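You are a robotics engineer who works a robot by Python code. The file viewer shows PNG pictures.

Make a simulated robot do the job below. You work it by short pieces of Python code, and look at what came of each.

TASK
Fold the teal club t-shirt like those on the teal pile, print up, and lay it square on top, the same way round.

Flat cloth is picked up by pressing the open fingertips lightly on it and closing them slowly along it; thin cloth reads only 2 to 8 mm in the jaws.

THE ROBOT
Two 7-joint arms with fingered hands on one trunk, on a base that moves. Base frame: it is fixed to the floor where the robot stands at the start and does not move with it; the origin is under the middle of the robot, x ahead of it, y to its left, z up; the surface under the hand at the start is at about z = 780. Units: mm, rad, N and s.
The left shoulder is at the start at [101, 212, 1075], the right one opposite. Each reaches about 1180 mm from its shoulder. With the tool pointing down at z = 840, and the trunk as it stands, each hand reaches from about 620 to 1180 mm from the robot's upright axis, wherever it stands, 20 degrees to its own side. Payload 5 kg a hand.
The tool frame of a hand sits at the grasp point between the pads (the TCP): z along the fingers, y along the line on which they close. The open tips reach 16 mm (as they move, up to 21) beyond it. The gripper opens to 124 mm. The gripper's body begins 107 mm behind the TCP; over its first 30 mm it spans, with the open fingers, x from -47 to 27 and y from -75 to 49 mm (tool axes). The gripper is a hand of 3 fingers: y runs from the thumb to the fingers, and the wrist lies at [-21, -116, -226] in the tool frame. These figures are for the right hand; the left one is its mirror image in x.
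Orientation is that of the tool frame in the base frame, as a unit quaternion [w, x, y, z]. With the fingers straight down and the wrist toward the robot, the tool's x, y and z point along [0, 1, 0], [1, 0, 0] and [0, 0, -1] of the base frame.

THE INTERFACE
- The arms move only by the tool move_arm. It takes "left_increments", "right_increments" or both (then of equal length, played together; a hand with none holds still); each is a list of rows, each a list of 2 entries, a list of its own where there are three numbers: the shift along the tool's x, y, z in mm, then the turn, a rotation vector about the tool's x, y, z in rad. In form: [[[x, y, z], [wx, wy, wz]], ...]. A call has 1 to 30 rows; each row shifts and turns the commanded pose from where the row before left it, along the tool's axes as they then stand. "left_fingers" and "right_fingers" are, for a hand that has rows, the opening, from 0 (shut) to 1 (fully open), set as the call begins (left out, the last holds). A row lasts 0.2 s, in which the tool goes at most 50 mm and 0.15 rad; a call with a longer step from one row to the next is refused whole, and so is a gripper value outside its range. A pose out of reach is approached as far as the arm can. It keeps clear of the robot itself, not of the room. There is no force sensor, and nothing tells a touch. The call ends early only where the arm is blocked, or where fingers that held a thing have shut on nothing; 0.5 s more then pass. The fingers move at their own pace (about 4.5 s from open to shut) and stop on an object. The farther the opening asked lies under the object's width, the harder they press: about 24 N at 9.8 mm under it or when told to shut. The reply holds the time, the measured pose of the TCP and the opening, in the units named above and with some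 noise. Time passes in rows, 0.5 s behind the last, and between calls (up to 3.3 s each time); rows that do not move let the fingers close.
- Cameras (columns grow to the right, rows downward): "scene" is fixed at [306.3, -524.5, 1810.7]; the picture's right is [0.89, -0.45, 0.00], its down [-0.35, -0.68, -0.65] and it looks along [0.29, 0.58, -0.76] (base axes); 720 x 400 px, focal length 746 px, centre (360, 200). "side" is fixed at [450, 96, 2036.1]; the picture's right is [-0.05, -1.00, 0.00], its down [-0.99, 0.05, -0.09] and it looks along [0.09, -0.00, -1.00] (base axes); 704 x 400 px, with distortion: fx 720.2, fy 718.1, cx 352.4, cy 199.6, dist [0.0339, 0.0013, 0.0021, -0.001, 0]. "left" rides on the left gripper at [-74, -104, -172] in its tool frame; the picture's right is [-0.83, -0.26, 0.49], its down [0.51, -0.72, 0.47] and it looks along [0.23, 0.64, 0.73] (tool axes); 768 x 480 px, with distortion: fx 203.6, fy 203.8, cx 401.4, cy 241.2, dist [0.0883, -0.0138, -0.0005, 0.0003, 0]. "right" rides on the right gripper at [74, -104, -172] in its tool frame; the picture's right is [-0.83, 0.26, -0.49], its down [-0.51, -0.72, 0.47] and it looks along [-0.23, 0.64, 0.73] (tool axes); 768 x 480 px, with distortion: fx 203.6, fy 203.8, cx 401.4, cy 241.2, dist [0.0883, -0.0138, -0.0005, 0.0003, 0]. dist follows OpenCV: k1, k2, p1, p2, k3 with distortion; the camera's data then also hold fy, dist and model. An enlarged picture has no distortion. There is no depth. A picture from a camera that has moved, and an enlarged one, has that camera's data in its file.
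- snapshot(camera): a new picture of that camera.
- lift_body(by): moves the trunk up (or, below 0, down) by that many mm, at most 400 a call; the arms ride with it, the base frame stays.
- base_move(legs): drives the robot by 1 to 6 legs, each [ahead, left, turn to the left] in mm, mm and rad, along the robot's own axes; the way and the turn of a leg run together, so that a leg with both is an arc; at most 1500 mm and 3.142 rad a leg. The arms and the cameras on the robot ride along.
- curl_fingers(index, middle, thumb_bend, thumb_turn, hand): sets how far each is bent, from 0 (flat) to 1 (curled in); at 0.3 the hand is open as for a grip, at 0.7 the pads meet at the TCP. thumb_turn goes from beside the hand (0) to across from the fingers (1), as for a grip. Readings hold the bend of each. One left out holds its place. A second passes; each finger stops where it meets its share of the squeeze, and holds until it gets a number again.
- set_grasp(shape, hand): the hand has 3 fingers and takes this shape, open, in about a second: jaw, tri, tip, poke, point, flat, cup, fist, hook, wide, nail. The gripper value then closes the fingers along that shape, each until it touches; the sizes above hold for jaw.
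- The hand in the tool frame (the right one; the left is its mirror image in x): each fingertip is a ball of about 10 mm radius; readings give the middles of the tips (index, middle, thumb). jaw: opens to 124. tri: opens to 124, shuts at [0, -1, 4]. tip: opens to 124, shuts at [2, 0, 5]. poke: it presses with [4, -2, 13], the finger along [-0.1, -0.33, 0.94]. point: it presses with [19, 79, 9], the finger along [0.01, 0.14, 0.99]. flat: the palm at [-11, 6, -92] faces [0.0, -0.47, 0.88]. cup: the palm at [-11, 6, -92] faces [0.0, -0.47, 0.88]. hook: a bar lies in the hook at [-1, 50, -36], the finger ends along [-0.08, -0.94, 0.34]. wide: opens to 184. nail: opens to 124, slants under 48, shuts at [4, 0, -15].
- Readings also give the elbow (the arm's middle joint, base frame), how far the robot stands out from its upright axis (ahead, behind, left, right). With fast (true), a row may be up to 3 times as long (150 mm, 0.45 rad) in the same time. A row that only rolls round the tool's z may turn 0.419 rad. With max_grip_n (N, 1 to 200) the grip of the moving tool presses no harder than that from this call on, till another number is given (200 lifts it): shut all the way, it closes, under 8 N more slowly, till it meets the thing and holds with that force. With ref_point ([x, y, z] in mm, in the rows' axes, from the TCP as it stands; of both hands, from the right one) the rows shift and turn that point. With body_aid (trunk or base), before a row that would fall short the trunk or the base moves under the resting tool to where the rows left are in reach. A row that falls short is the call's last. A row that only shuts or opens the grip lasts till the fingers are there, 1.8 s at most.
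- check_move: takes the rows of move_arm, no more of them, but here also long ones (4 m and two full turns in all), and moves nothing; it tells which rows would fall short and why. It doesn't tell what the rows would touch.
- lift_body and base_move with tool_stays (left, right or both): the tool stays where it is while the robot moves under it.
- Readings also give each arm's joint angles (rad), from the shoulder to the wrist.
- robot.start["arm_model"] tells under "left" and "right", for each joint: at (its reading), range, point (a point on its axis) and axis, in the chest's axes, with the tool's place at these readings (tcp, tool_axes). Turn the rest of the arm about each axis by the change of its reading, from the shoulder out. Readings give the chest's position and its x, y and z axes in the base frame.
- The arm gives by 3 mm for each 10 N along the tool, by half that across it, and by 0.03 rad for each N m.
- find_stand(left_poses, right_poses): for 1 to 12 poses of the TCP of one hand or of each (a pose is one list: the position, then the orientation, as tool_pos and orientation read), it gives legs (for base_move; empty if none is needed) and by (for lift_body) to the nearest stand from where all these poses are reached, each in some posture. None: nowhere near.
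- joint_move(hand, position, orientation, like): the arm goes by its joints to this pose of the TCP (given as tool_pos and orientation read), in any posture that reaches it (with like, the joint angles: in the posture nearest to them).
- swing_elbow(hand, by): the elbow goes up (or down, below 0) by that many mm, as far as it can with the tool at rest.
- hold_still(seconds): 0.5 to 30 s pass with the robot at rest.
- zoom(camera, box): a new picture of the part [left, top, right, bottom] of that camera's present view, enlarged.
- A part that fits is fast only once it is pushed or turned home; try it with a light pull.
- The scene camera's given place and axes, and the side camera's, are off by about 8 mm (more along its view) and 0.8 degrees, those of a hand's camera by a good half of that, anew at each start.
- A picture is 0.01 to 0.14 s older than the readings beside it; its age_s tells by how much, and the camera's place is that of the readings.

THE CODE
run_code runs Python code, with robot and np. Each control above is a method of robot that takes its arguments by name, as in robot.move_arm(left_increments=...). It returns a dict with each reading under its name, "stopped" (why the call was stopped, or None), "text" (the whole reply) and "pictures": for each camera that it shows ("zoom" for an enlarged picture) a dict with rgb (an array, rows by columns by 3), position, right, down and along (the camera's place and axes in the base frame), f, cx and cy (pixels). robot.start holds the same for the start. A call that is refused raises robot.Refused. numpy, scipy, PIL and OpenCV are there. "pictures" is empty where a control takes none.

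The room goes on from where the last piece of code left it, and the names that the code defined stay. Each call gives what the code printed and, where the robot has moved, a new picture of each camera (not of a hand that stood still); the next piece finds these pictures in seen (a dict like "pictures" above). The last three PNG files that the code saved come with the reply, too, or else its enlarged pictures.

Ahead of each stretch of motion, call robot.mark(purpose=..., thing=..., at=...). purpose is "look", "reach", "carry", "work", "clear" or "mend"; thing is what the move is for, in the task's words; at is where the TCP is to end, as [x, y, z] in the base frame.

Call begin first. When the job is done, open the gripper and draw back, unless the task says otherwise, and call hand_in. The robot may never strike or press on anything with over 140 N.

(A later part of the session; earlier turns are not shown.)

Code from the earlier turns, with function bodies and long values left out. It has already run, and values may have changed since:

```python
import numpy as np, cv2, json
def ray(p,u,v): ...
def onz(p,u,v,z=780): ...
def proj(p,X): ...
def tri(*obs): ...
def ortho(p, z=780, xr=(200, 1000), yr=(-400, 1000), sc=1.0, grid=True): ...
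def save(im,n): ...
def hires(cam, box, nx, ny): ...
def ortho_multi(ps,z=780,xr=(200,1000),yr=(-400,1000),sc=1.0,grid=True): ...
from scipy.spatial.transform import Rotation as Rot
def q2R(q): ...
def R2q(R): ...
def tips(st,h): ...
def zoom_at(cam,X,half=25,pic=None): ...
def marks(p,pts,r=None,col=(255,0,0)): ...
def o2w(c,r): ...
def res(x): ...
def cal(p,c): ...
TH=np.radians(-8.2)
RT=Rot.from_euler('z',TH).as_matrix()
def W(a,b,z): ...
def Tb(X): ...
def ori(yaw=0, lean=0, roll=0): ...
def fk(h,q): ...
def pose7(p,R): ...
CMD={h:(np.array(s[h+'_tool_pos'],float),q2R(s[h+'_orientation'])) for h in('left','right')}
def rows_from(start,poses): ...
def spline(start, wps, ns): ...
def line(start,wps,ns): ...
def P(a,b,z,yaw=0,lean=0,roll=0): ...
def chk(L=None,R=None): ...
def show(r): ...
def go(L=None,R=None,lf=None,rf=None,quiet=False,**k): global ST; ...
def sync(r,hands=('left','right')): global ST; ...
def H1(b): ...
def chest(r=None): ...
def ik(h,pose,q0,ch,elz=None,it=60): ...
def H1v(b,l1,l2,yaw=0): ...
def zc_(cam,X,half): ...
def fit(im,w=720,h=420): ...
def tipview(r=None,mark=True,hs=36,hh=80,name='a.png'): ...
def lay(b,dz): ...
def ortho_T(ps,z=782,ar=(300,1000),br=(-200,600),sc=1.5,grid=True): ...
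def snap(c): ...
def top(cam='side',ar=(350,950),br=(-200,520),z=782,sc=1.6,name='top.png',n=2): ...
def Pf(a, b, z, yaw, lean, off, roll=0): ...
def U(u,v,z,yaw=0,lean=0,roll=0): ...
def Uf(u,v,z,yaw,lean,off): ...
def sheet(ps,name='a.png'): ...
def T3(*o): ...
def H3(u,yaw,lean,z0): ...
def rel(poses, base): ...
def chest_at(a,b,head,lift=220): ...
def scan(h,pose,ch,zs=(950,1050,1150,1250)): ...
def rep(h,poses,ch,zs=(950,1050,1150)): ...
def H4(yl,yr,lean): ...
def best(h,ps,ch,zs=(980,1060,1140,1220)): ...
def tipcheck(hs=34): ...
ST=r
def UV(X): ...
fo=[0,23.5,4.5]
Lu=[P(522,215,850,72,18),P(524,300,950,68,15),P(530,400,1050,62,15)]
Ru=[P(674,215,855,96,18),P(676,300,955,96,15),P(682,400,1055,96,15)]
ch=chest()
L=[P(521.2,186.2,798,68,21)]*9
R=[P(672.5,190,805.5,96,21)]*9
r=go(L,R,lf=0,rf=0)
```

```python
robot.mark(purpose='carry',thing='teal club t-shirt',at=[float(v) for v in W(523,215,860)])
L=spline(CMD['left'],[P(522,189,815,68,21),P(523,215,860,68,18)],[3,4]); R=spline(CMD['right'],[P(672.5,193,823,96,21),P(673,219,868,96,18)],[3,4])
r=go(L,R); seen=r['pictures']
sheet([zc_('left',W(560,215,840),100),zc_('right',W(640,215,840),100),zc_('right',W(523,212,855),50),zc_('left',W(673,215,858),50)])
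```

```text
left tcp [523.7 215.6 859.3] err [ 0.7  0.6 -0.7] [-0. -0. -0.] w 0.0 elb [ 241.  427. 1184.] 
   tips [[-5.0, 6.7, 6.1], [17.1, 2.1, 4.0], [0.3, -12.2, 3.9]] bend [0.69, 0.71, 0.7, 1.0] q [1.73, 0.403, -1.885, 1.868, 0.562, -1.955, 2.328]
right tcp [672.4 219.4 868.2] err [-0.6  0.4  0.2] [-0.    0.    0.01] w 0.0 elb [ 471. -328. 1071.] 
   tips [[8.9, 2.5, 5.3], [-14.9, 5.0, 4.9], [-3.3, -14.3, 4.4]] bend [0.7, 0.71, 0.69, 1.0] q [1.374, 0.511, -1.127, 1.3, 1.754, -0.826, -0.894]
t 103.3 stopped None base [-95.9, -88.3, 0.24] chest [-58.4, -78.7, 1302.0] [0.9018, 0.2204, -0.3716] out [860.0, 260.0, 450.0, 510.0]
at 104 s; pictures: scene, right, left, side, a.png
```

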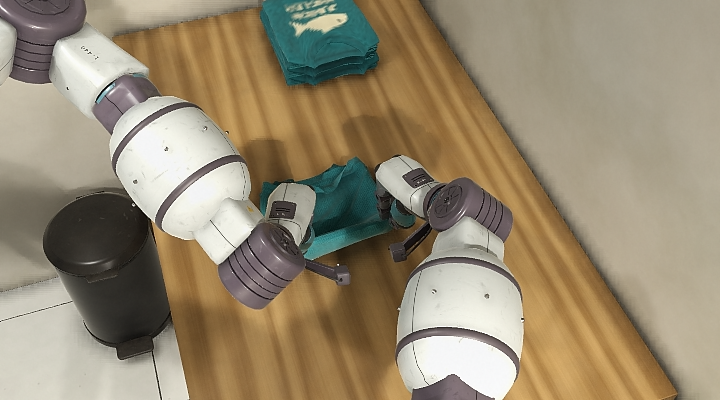

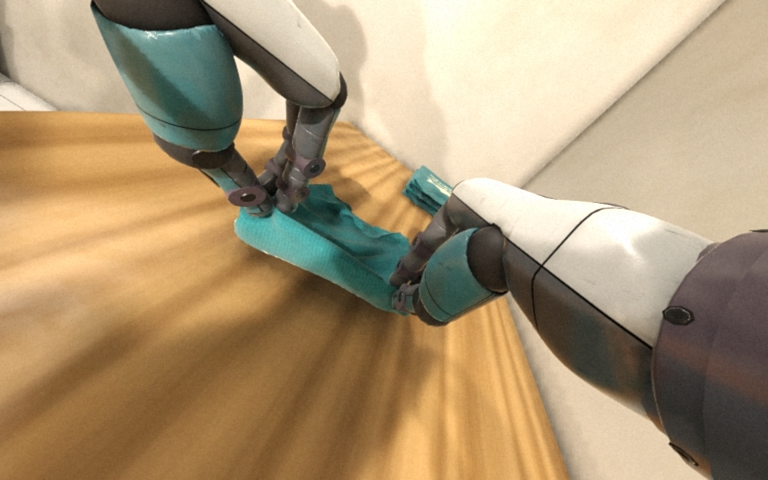

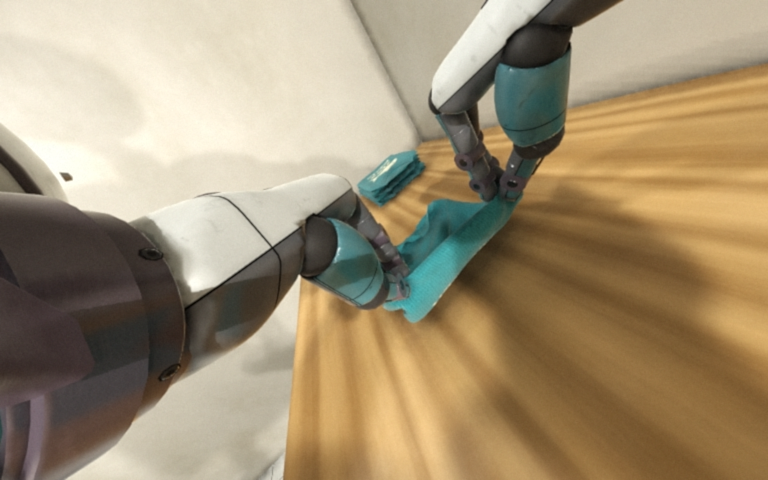

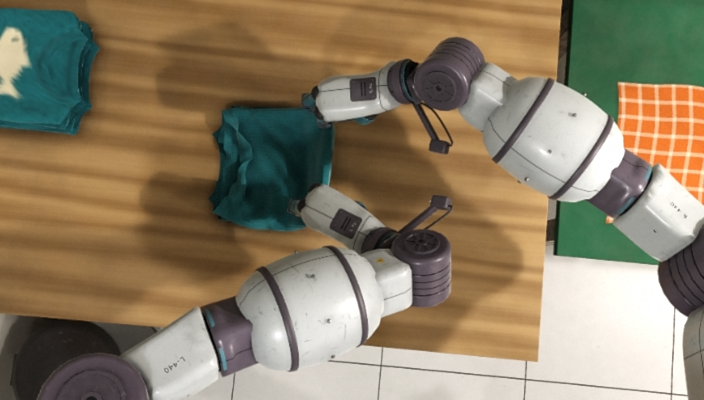

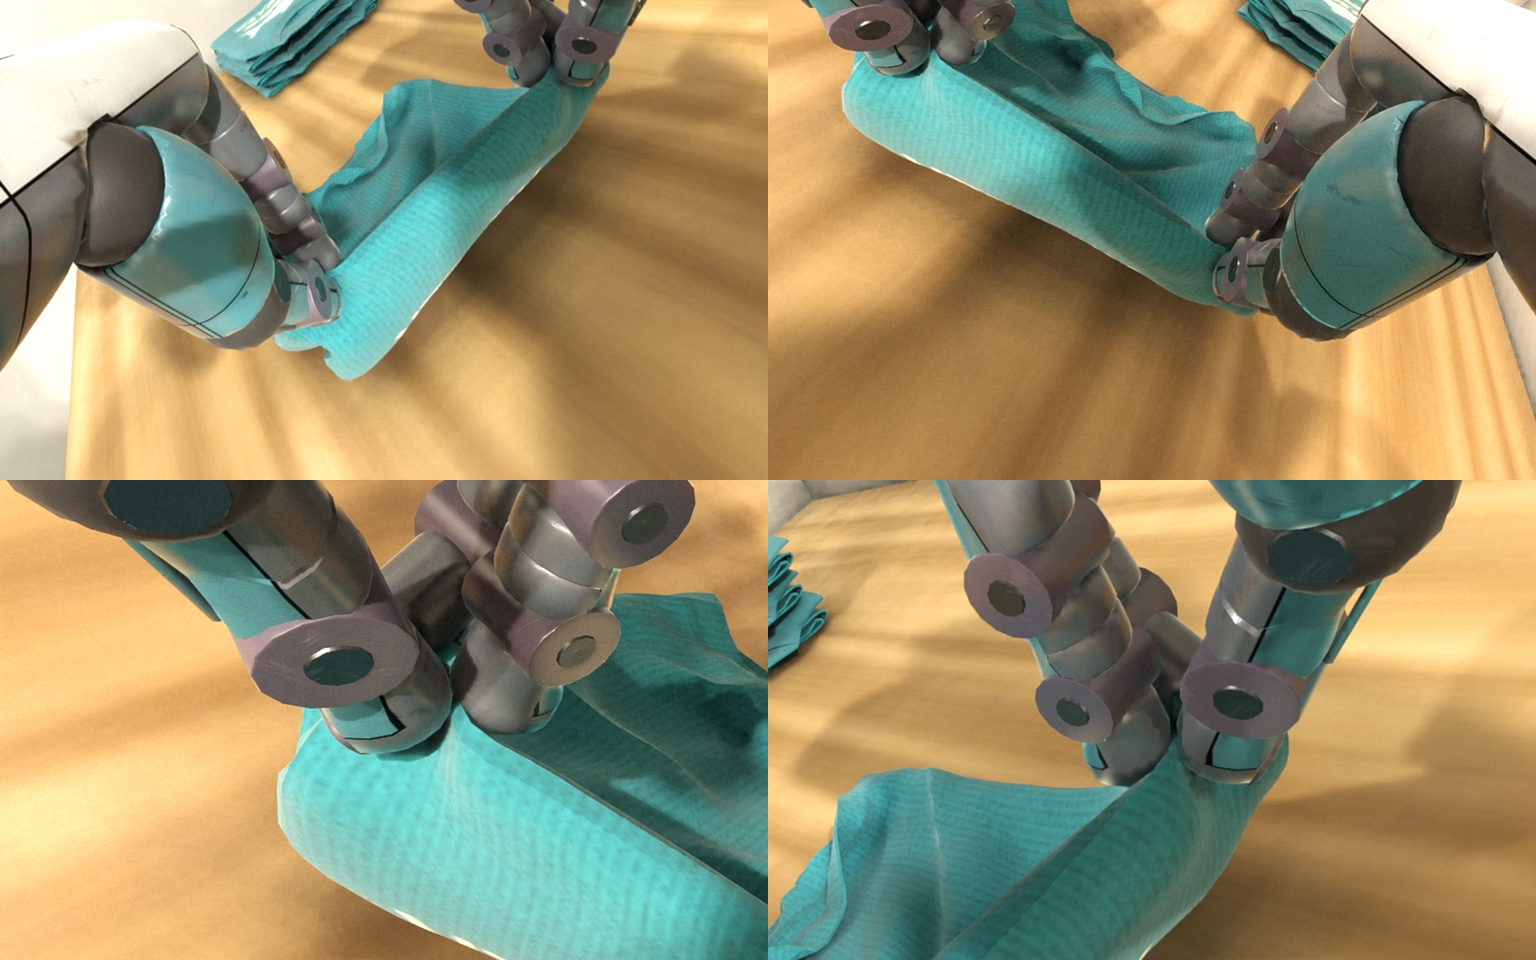

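```python
robot.mark(purpose='carry',thing='teal club t-shirt',at=[float(v) for v in W(530,400,1075)])
L=spline(CMD['left'],[P(525,300,955,68,15),P(530,400,1075,66,15)],[6,8]); R=spline(CMD['right'],[P(676,303,963,96,15),P(682,402,1082,96,15)],[6,8])
chk(L,R)
r=go(L,R); seen=r['pictures']
c=W(605,400,950)
sheet([zc_('left',c,120),zc_('right',c,120),zc_('scene',c,75),zc_('side',c,75)])
```

```text
every row is in reach
left fingertips at the last pose, as now bent (base frame): [[591.0, 325.0, 1070.0], [569.0, 332.0, 1071.0], [576.0, 312.0, 1067.0]]
right fingertips at the last pose, as now bent (base frame): [[725.0, 304.0, 1078.0], [748.0, 306.0, 1078.0], [735.0, 288.0, 1074.0]]
left tcp [ 529.2  400.9 1073.8] err [-0.8  0.9 -1.2] [ 0.01 -0.01 -0.  ] w 0.0 elb [ 110.  543. 1321.] 
   tips [[-5.0, 6.7, 6.1], [17.1, 2.1, 4.0], [0.3, -12.2, 3.9]] bend [0.69, 0.71, 0.7, 1.0] q [2.044, 0.787, -1.754, 1.976, 0.742, -1.775, 1.92]
right tcp [ 680.2  403.6 1082.3] err [-1.8  1.6  0.3] [ 0.  0. -0.] w 0.0 elb [ 501. -144. 1205.] 
   tips [[8.9, 2.5, 5.3], [-14.9, 5.0, 4.9], [-3.3, -14.3, 4.4]] bend [0.7, 0.71, 0.69, 1.0] q [1.735, 0.166, -1.166, 0.986, 1.703, -0.99, -0.667]
t 106.9 stopped None base [-96.0, -88.3, 0.24] chest [-59.3, -78.0, 1301.8] [0.9019, 0.2202, -0.3717] out [940.0, 260.0, 610.0, 350.0]
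at 109 s; pictures: scene, right, left, side, a.png
```

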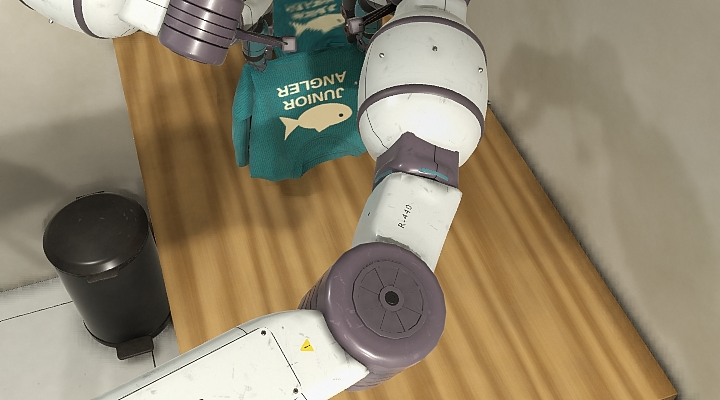

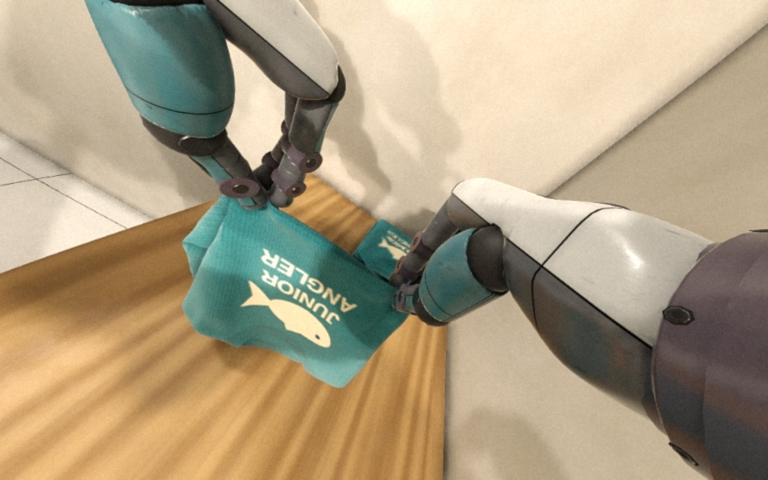

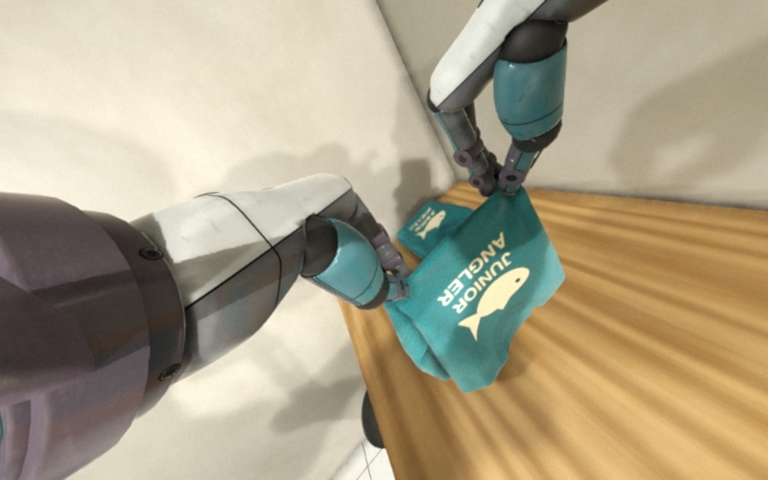

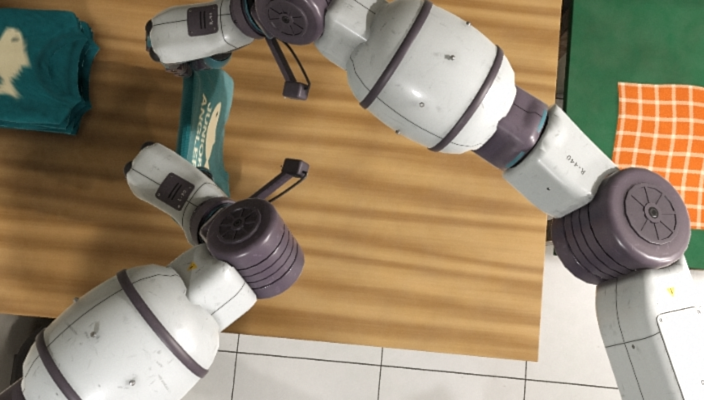

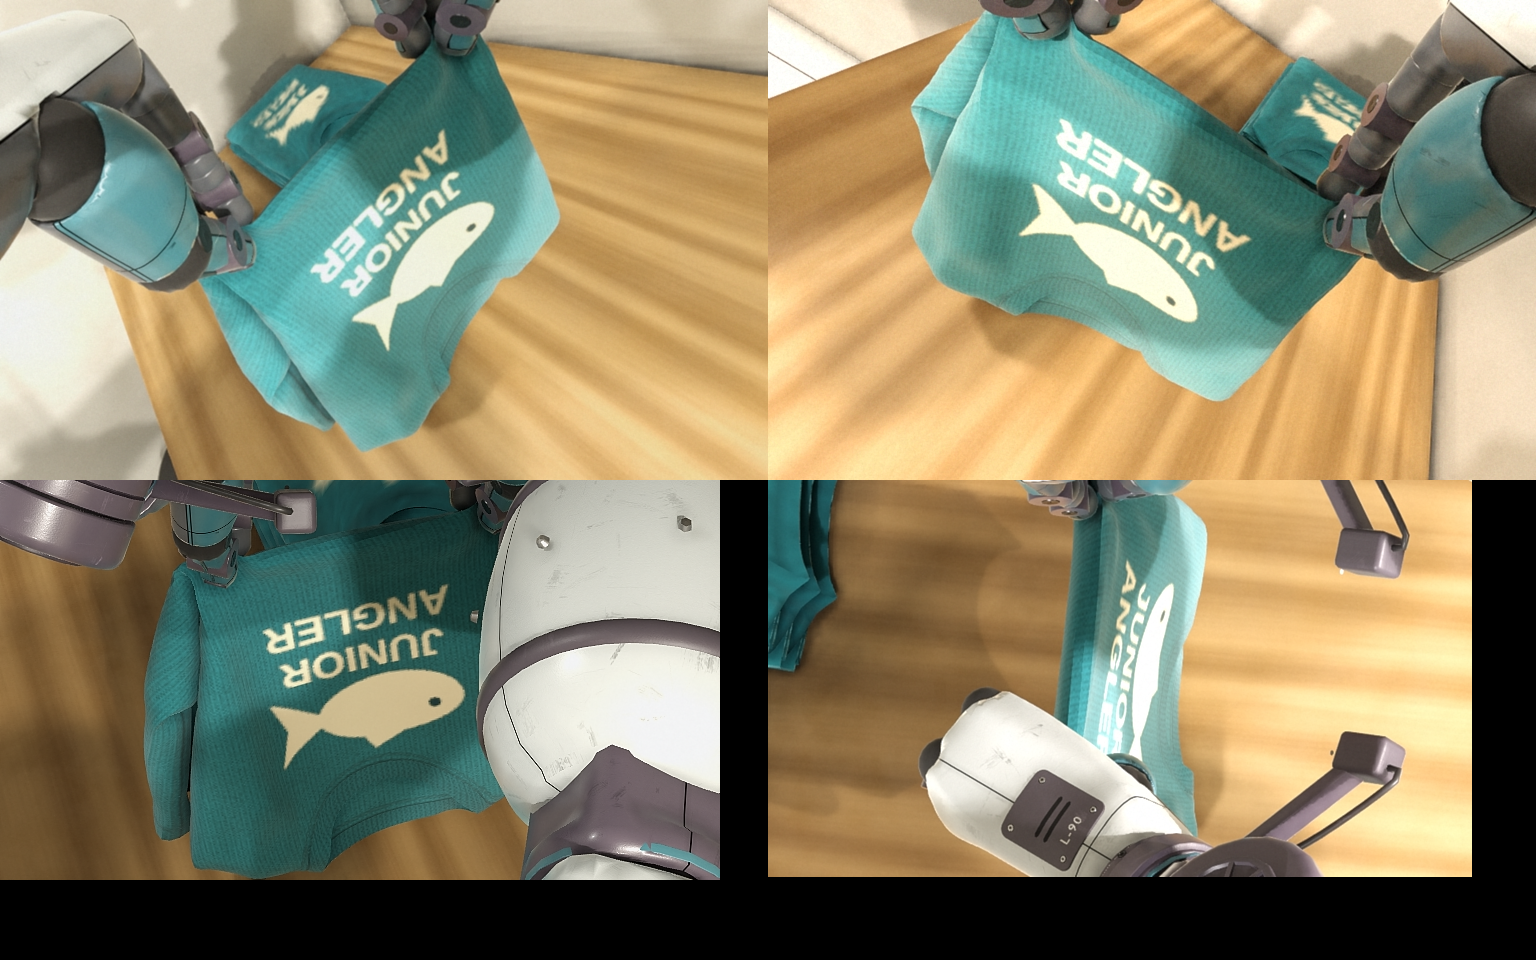

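```python
c=W(605,400,950)
hl,hr,hs_,hd=zc_('left',c,120),zc_('right',c,120),zc_('scene',c,75),zc_('side',c,75)
sheet([hl,hr,hs_,hd])
print('eye'); T3((hl,472,229),(hr,1171-768,300),(hs_,434,701-480))
print('tail lo'); T3((hl,388,349),(hr,1017-768,236),(hs_,285,769-480))
print('tail hi'); T3((hl,353,316),(hr,1031-768,183),(hs_,271,705-480))
print('near collar'); T3((hl,450,385),(hr,1022-768,315),(hs_,325,871-480))
print('near shoulder'); T3((hl,365,451),(hr,914-768,247),(hs_,193,866-480))
print('far shoulder'); T3((hl,559,215),(hr,1220-768,401))
print('far collar'); T3((hl,496,281),(hr,1141-768,350))
print('near hem'); T3((hl,328,429),(hs_,165,838-480))
print('A'); T3((hl,446,131),(hr,1249-768,238),(hs_,445,586-480))
```

```text
eye
[646.59 389.96 930.11] [array([-6.4, -2.9]), array([-2.2,  9.8]), array([-2. , -0.7])]
tail lo
[546.34 388.54 906.74] [array([-3.2, -1.8]), array([-2. ,  9.7]), array([-4.3, -3.1])]
tail hi
[543.51 391.44 960.91] [array([-4.4, -1.6]), array([-3.1, 11. ]), array([-3.2, -4.1])]
near collar
[565.4  387.03 802.28] [array([-4.9, -5.1]), array([-4.2,  9.5]), array([-3.7, -0.7])]
near shoulder
[482.24 385.47 837.85] [array([-0.9, -3.2]), array([-3.3,  0.1]), array([1.1, 1.6])]
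far shoulder
[719.81 382.72 858.52] [array([-4.7, -1.7]), array([-1.7,  5.6])]
far collar
[652.75 395.91 834.91] [array([-3.7, -1.9]), array([-1.9,  4.6])]
near hem
[469.9  411.49 843.54] [array([ 0.6, -0. ]), array([-0.2, -0. ])]
A
[ 656.46  389.61 1023.1 ] [array([-8.6, -2.3]), array([-4.7, 12.8]), array([-0.1, -3.2])]
at 109 s; pictures: a.png
```

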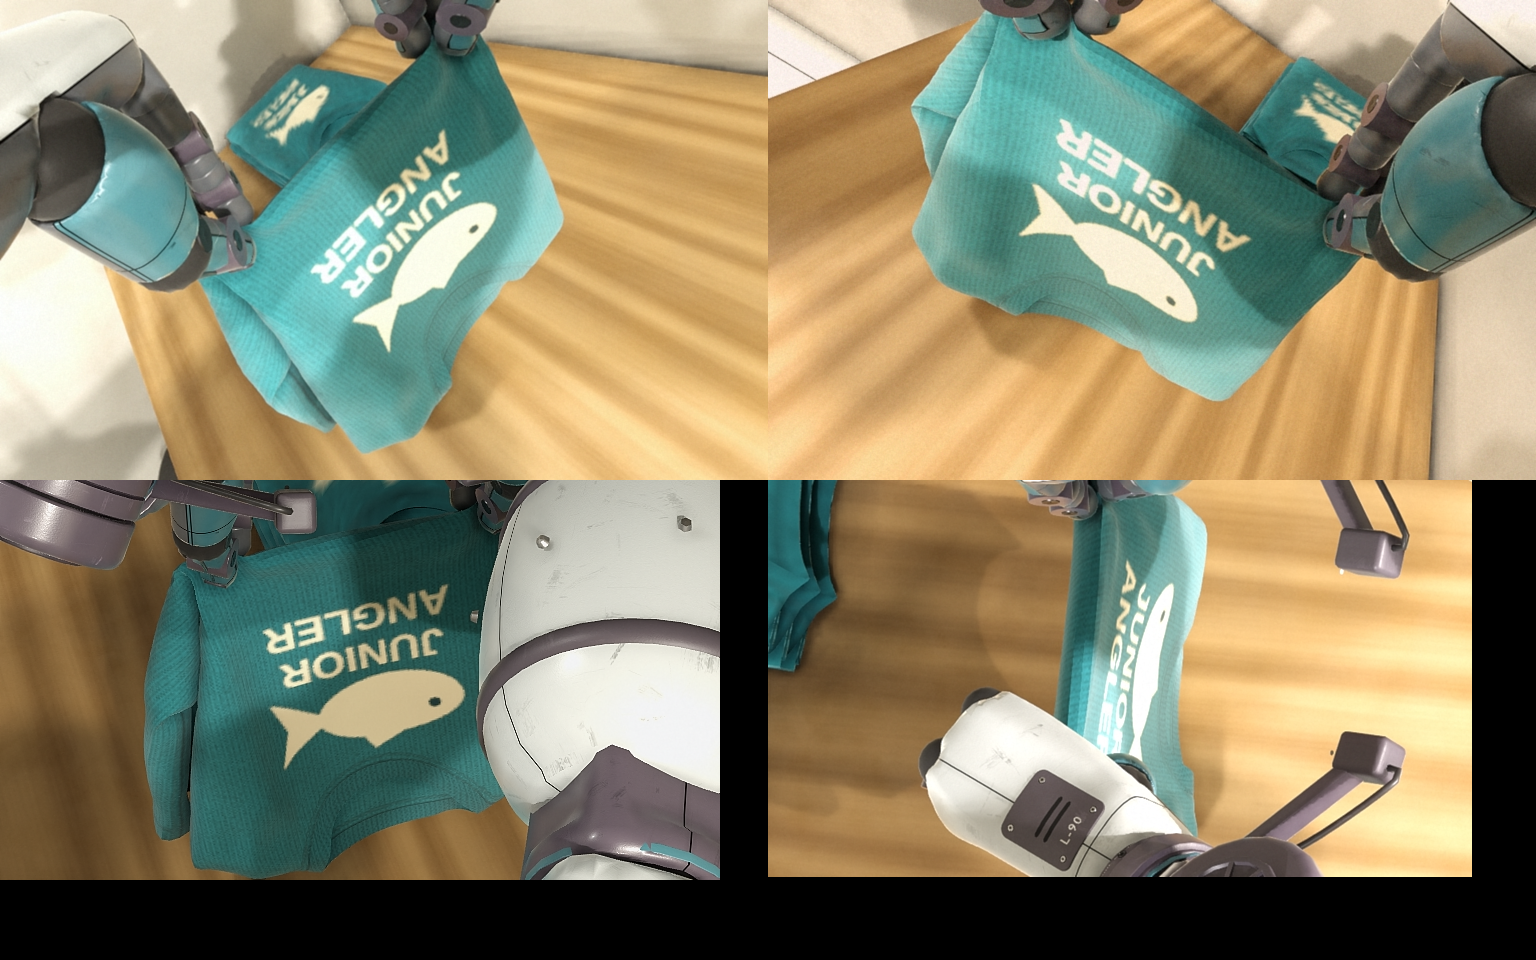

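```python
def front(ps,b,ar,zr,sc=2):
    # vertical plane at table b; picture right=+a, up=+z
    As=np.arange(ar[0],ar[1],1/sc); Zs=np.arange(zr[1],zr[0],-1/sc); A_,Z_=np.meshgrid(As,Zs)
    PP=np.stack([A_.ravel(),np.full(A_.size,b),Z_.ravel()],1)@RT.T
    im=np.zeros(A_.shape+(3,),np.uint8)
    for p in ps:
        uv=proj(p,PP).astype(np.float32); h,w=p['rgb'].shape[:2]
        ok=((uv[:,0]>=0)&(uv[:,0]<=w-1)&(uv[:,1]>=0)&(uv[:,1]<=h-1)).reshape(A_.shape)
        t=cv2.remap(np.ascontiguousarray(p['rgb']),uv[:,0].reshape(A_.shape)-.5,uv[:,1].reshape(A_.shape)-.5,cv2.INTER_LINEAR); im[ok]=t[ok]
    ov=im.copy()
    for a in range(int(np.ceil(ar[0]/50)*50),ar[1],50):
        c=int((a-ar[0])*sc); cv2.line(ov,(c,0),(c,im.shape[0]),(255,255,255),1); cv2.putText(im,str(a),(c+2,12),0,0.4,(255,255,0),1)
    for z in range(int(np.ceil(zr[0]/50)*50),zr[1],50):
        r_=int((zr[1]-z)*sc); cv2.line(ov,(0,r_),(im.shape[1],r_),(255,255,255),1); cv2.putText(im,str(z),(2,r_-2),0,0.4,(255,255,0),1)
    return cv2.addWeighted(ov,0.3,im,0.7,0)
kw=dict(b=390,ar=(440,760),zr=(780,1110),sc=1.6)
save(np.hstack([front([hl],**kw),front([hr],**kw),front([hs_],**kw)]),'b.png')
save(robot.zoom(camera='scene',box=[215,50,395,190])['pictures']['zoom']['rgb'],'c.png')
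save(robot.zoom(camera='right',box=[160,180,290,350])['pictures']['zoom']['rgb'],'a.png')
```

```text
at 109 s; pictures: b.png, c.png, a.png
```

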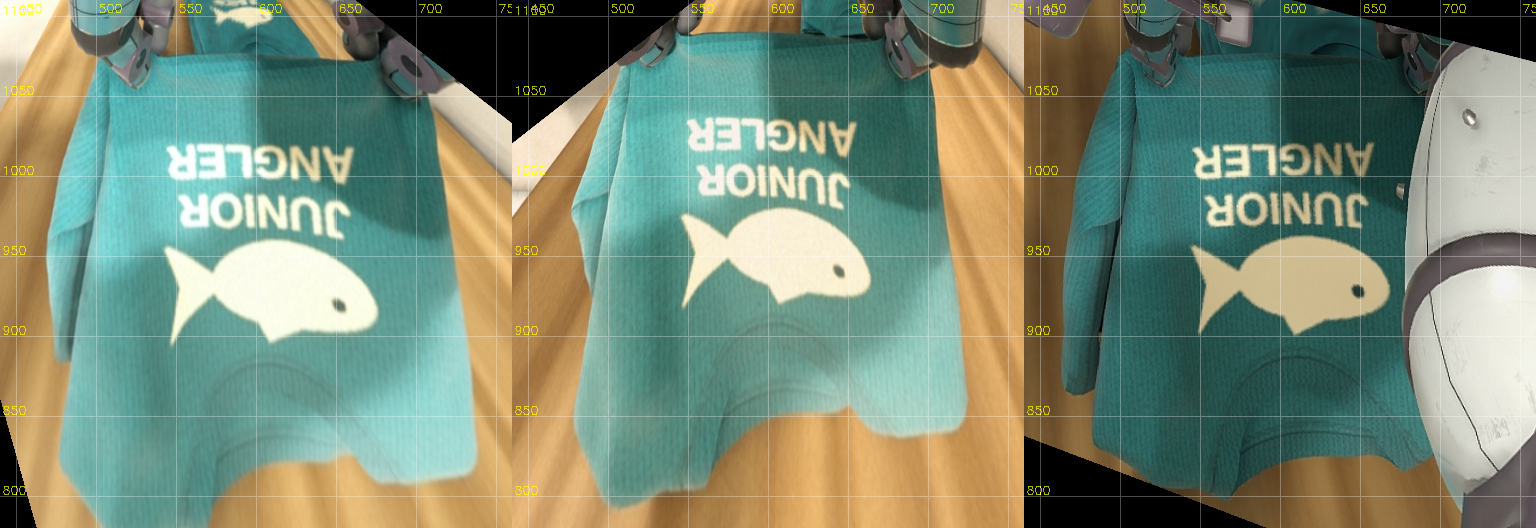

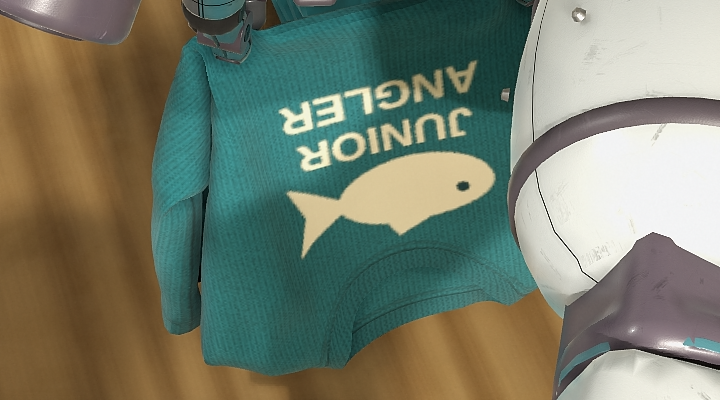

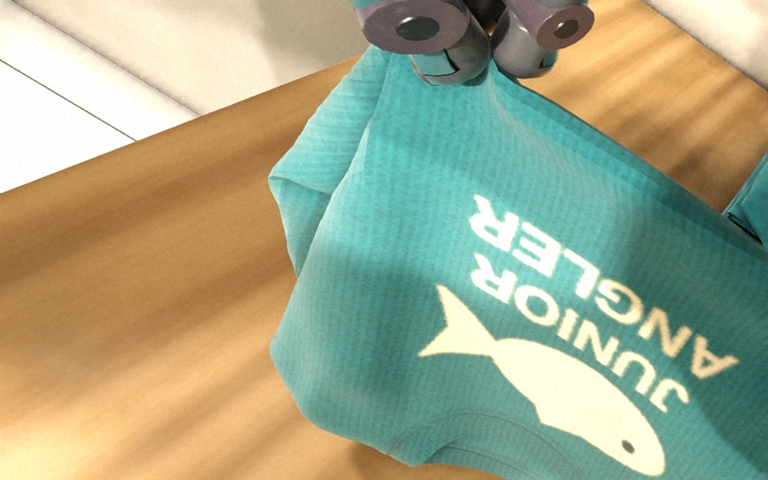

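```python
def drive(a,b,head,**k):
    x,y,hd=ST['robot x, y, heading']; turn=np.radians(head)+TH-hd
    d=W(a,b,0)-np.array([x,y,0]); d=Rot.from_euler('z',-hd-turn/2).as_matrix()@d
    r=robot.base_move(legs=[[float(d[0]),float(d[1]),float(turn)]],**k); sync(r); show(r); print('base',Tb(np.r_[r['robot x, y, heading'][:2],0]),np.degrees(r['robot x, y, heading'][2]-TH)); return r
robot.mark(purpose='mend',thing='teal club t-shirt',at=[float(v) for v in W(642,300,805)])
r=drive(30,45,22)
```

```text
left tcp [ 642.6  549.7 1074.6] err [0. 0. 0.] [0. 0. 0.] w 0.0 elb [ 222.  692. 1321.] 
   tips [[-5.0, 6.7, 6.1], [17.1, 2.1, 4.0], [0.3, -12.2, 3.9]] bend [0.69, 0.71, 0.7, 1.0] q [2.044, 0.787, -1.754, 1.974, 0.742, -1.775, 1.92]
right tcp [ 793.6  551.5 1083.5] err [0. 0. 0.] [0. 0. 0.] w 0.0 elb [ 616.    5. 1206.] 
   tips [[8.9, 2.5, 5.3], [-14.9, 5.0, 4.9], [-3.3, -14.3, 4.4]] bend [0.7, 0.71, 0.69, 1.0] q [1.735, 0.166, -1.164, 0.988, 1.703, -0.988, -0.668]
t 110.7 stopped None base [36.4, 43.1, 0.24] chest [74.1, 51.1, 1302.1] [0.9016, 0.2218, -0.3714] out [940.0, 260.0, 610.0, 350.0]
base [29.88 47.85  0.  ] 21.950987083139754
at 111 s; pictures: scene, right, left, side
```

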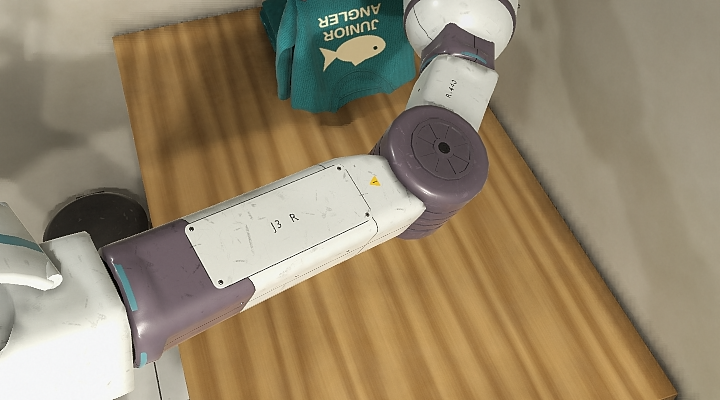

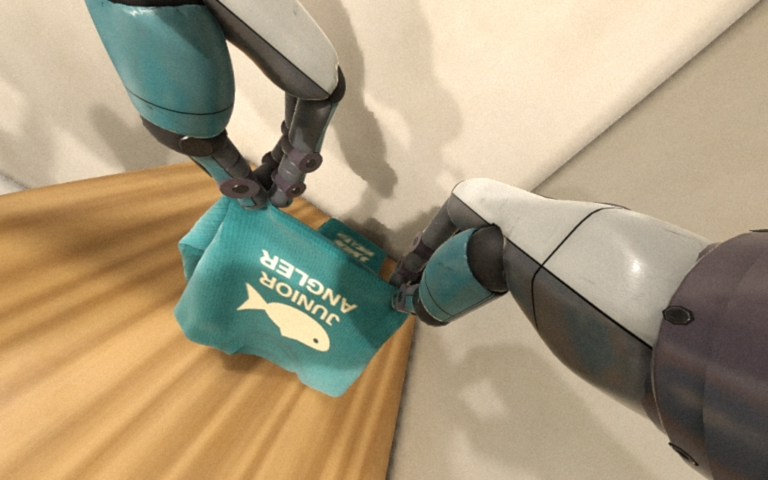

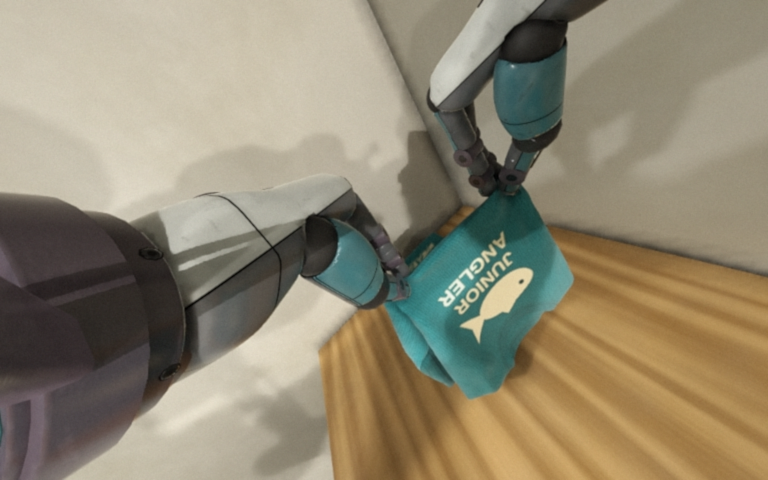

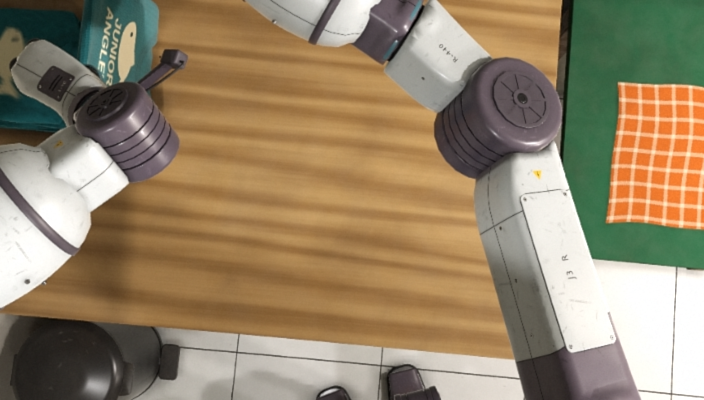

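```python
robot.mark(purpose='mend',thing='teal club t-shirt',at=[float(v) for v in W(644,285,808)])
def layb(a,dz,yaw): return [P(a,545,1046+dz,yaw,15),P(a,495,1015+dz,yaw,15),P(a,320,850+dz,yaw,18),P(a,283,806+dz,yaw,20)]
L=spline(CMD['left'],layb(644,0,66),[3,4,12,5]); R=spline(CMD['right'],layb(795,9,96),[3,4,12,5])
chk(L,R)
r=go(L,R); seen=r['pictures']
ps=top(br=(230,680),ar=(540,900),sc=2.3,z=790)
c=W(720,430,795)
sheet([zc_('left',c,120),zc_('right',c,120),zc_('scene',c,70)])
```

```text
every row is in reach
left fingertips at the last pose, as now bent (base frame): [[687.0, 193.0, 803.0], [666.0, 200.0, 803.0], [672.0, 180.0, 798.0]]
right fingertips at the last pose, as now bent (base frame): [[820.0, 171.0, 811.0], [843.0, 173.0, 812.0], [830.0, 155.0, 806.0]]
left tcp [644.  282.9 805.6] err [ 0.  -0.1 -0.4] [ 0.  0. -0.] w 0.0 elb [ 399.  500. 1155.] 
   tips [[-5.0, 6.7, 6.1], [17.1, 2.1, 4.0], [0.3, -12.2, 3.9]] bend [0.69, 0.71, 0.7, 1.0] q [1.684, 0.215, -1.967, 1.749, 0.574, -1.962, 2.423]
right tcp [794.6 283.4 816.3] err [-0.4  0.4  1.3] [-0. -0. -0.] w 0.0 elb [ 556. -238. 1041.] 
   tips [[8.9, 2.5, 5.3], [-14.9, 5.0, 4.9], [-3.3, -14.3, 4.4]] bend [0.7, 0.71, 0.69, 1.0] q [1.243, 0.614, -1.04, 1.314, 1.85, -0.84, -1.093]
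t 117.4 stopped None base [36.4, 43.0, 0.24] chest [74.7, 51.5, 1301.6] [0.9011, 0.2217, -0.3727] out [840.0, 260.0, 360.0, 560.0]
at 118 s; pictures: scene, right, left, side, top.png, a.png
```

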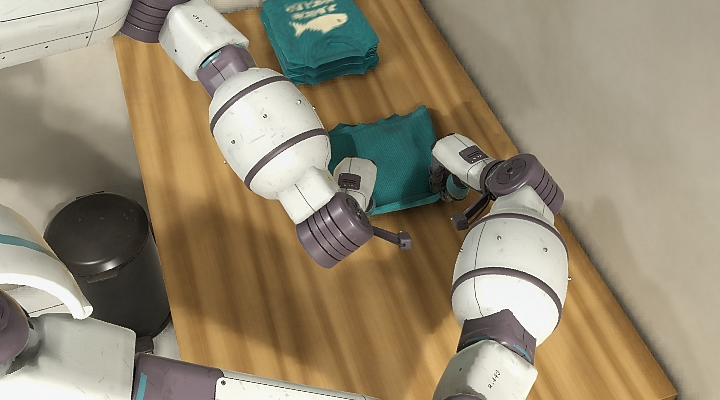

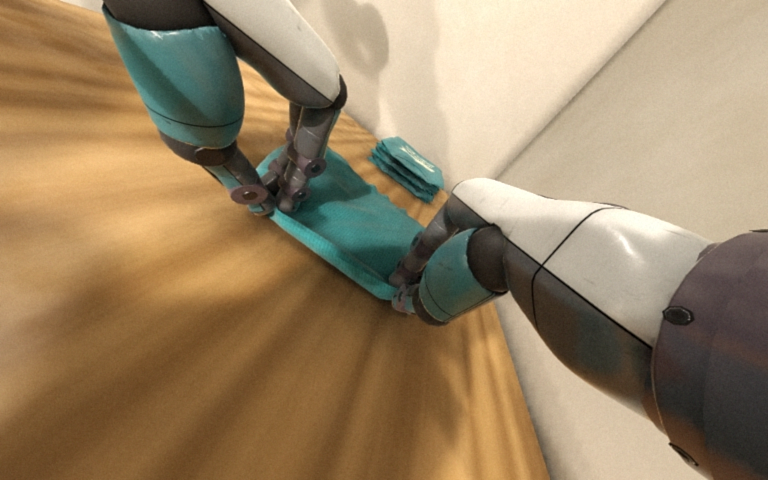

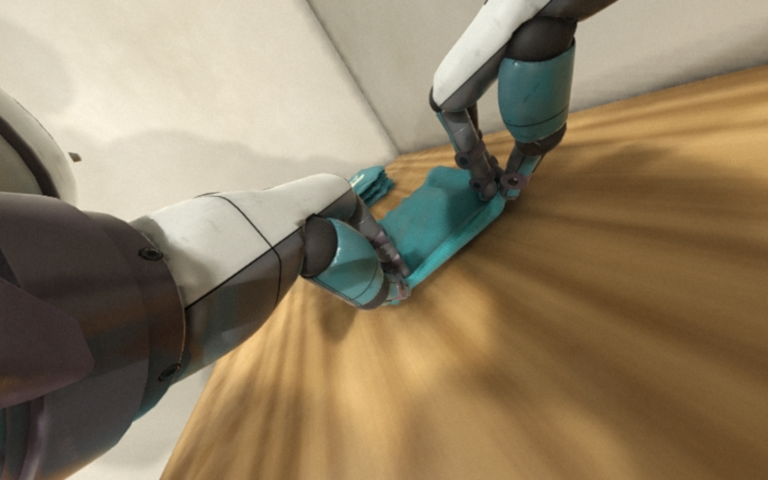

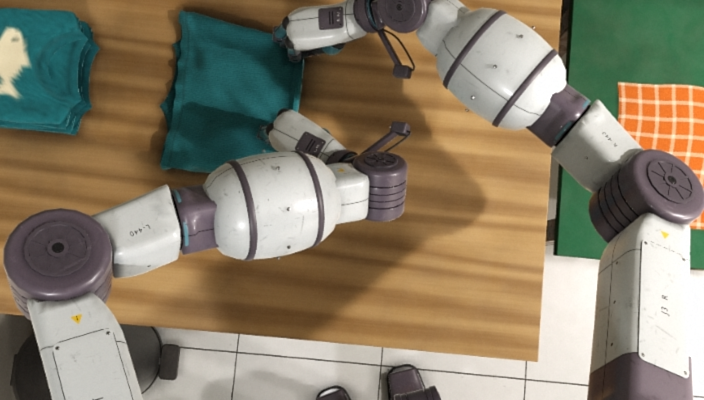

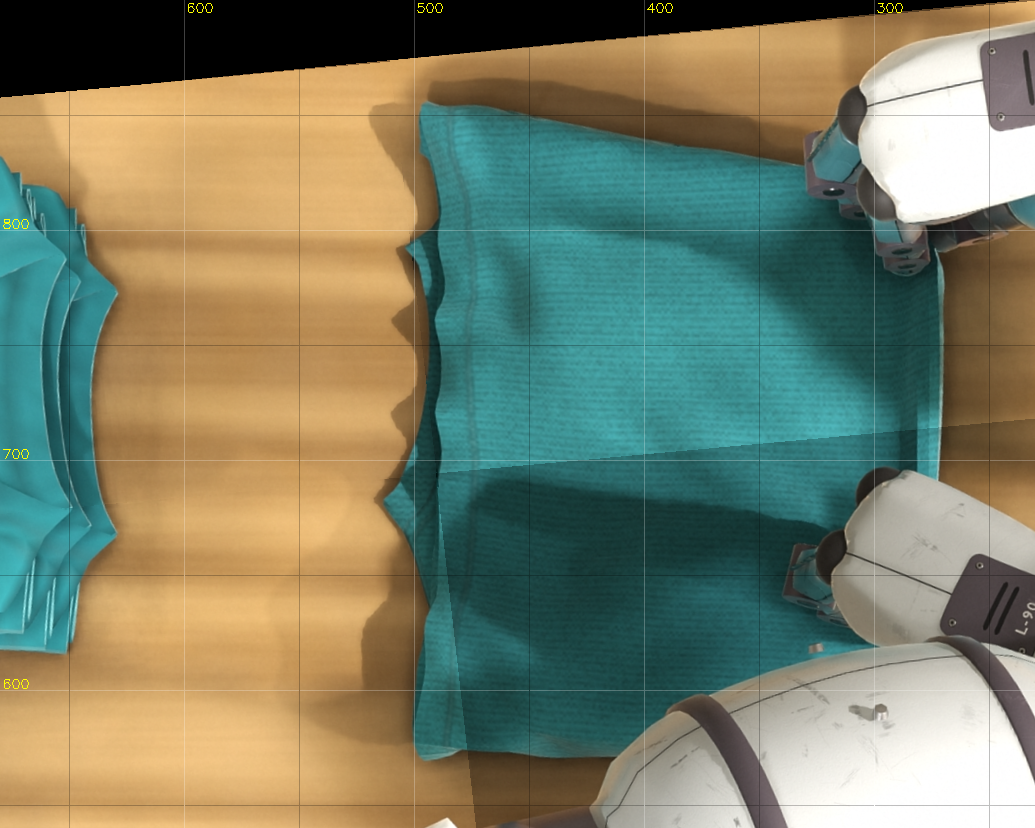

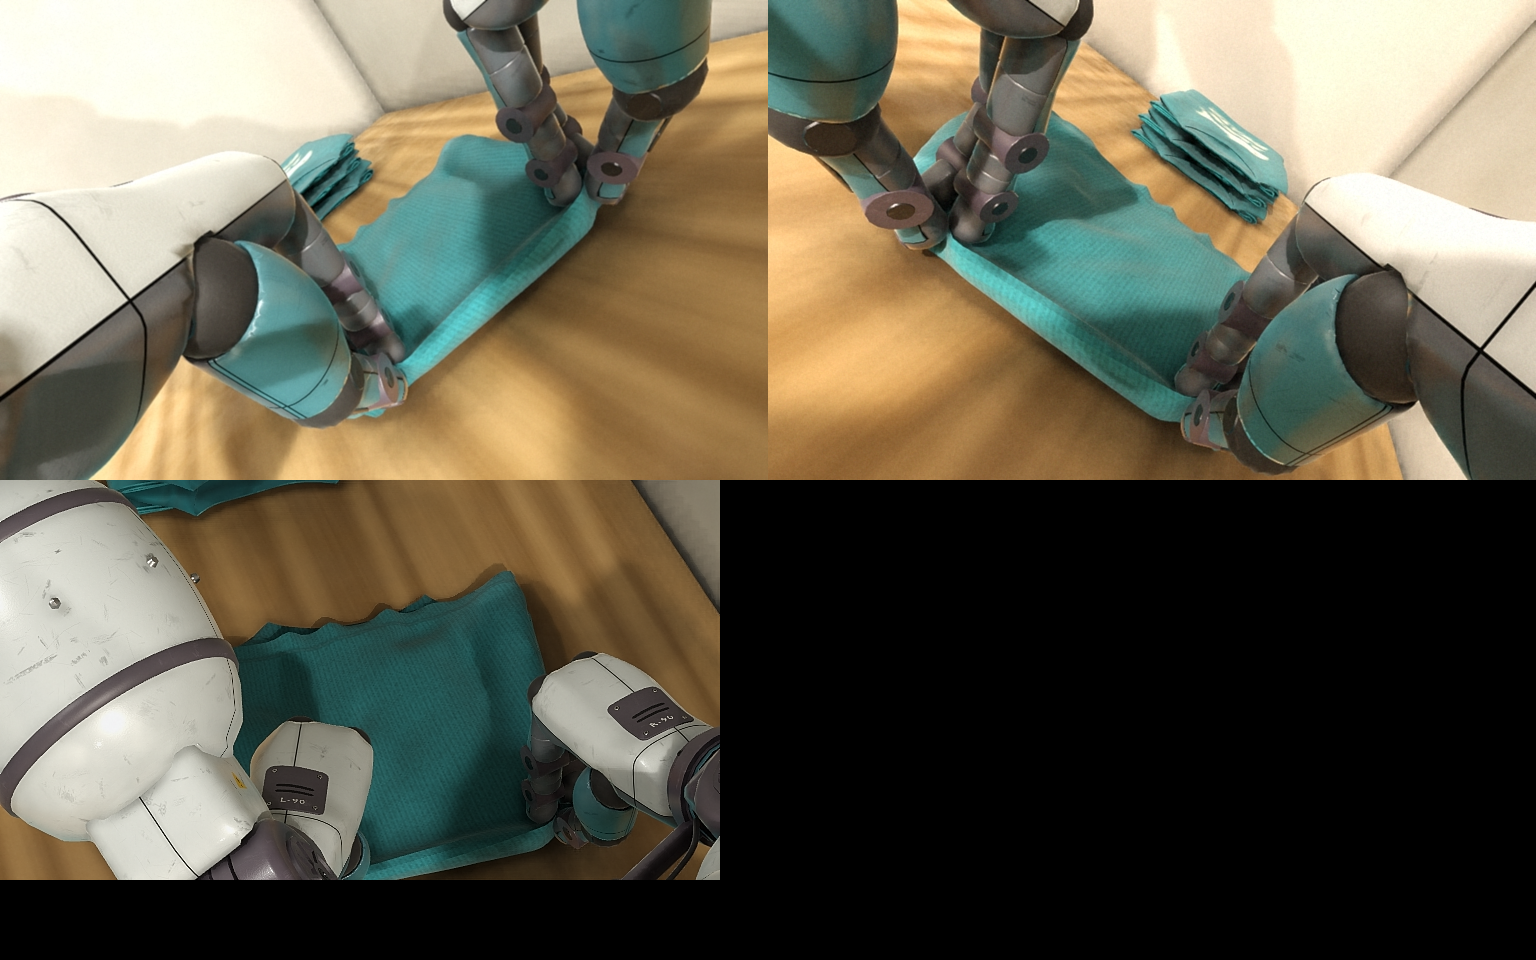

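```python
robot.mark(purpose='mend',thing='teal club t-shirt hem',at=[float(v) for v in W(602,460,850)])
L=spline(CMD['left'],[P(643,280,810,66,20),P(638,290,850,66,16),P(602,455,855,72,2)],[4,3,7])
R=spline(CMD['right'],[P(795,280,819,96,20),P(798,290,859,96,16),P(826,455,865,96,2)],[4,3,7])
chk(L,R)
r=go(L,R,lf=0.24,rf=0.24); seen=r['pictures']
c1=W(600,470,800); c2=W(828,470,800)
e=[zc_('left',c1,80),zc_('right',c2,80),zc_('right',c1,50),zc_('left',c2,50)]
sheet(e); ps=top(br=(230,680),ar=(540,900),sc=2.3,z=790)
```

```text
every row is in reach
left fingertips at the last pose, as now bent (base frame): [[669.0, 369.0, 849.0], [647.0, 374.0, 851.0], [655.0, 355.0, 851.0]]
right fingertips at the last pose, as now bent (base frame): [[875.0, 335.0, 860.0], [898.0, 337.0, 860.0], [885.0, 319.0, 860.0]]
left tcp [601.9 456.4 854.3] err [-0.1  1.4 -0.7] [-0. -0. -0.] w 29.0 elb [ 272.  659. 1233.] 
   tips [[-8.1, 25.6, 5.2], [16.6, 25.1, 5.0], [-0.1, -25.6, 4.3]] bend [0.6, 0.6, 0.6, 1.0] q [1.826, 0.654, -1.904, 1.92, 0.785, -1.656, 2.272]
right tcp [826.2 454.6 864.6] err [ 0.2 -0.4 -0.4] [ 0.  0. -0.] w 31.4 elb [ 600.  -22. 1129.] 
   tips [[9.4, 24.6, 5.2], [-14.8, 24.7, 5.3], [0.2, -26.7, 3.0]] bend [0.61, 0.61, 0.6, 1.0] q [1.571, 0.209, -1.253, 0.885, 1.618, -0.997, -0.82]
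t 121.5 stopped None base [36.4, 43.0, 0.24] chest [74.7, 51.1, 1302.1] [0.9016, 0.2218, -0.3715] out [940.0, 260.0, 560.0, 370.0]
at 122 s; pictures: scene, right, left, side, a.png, top.png
```

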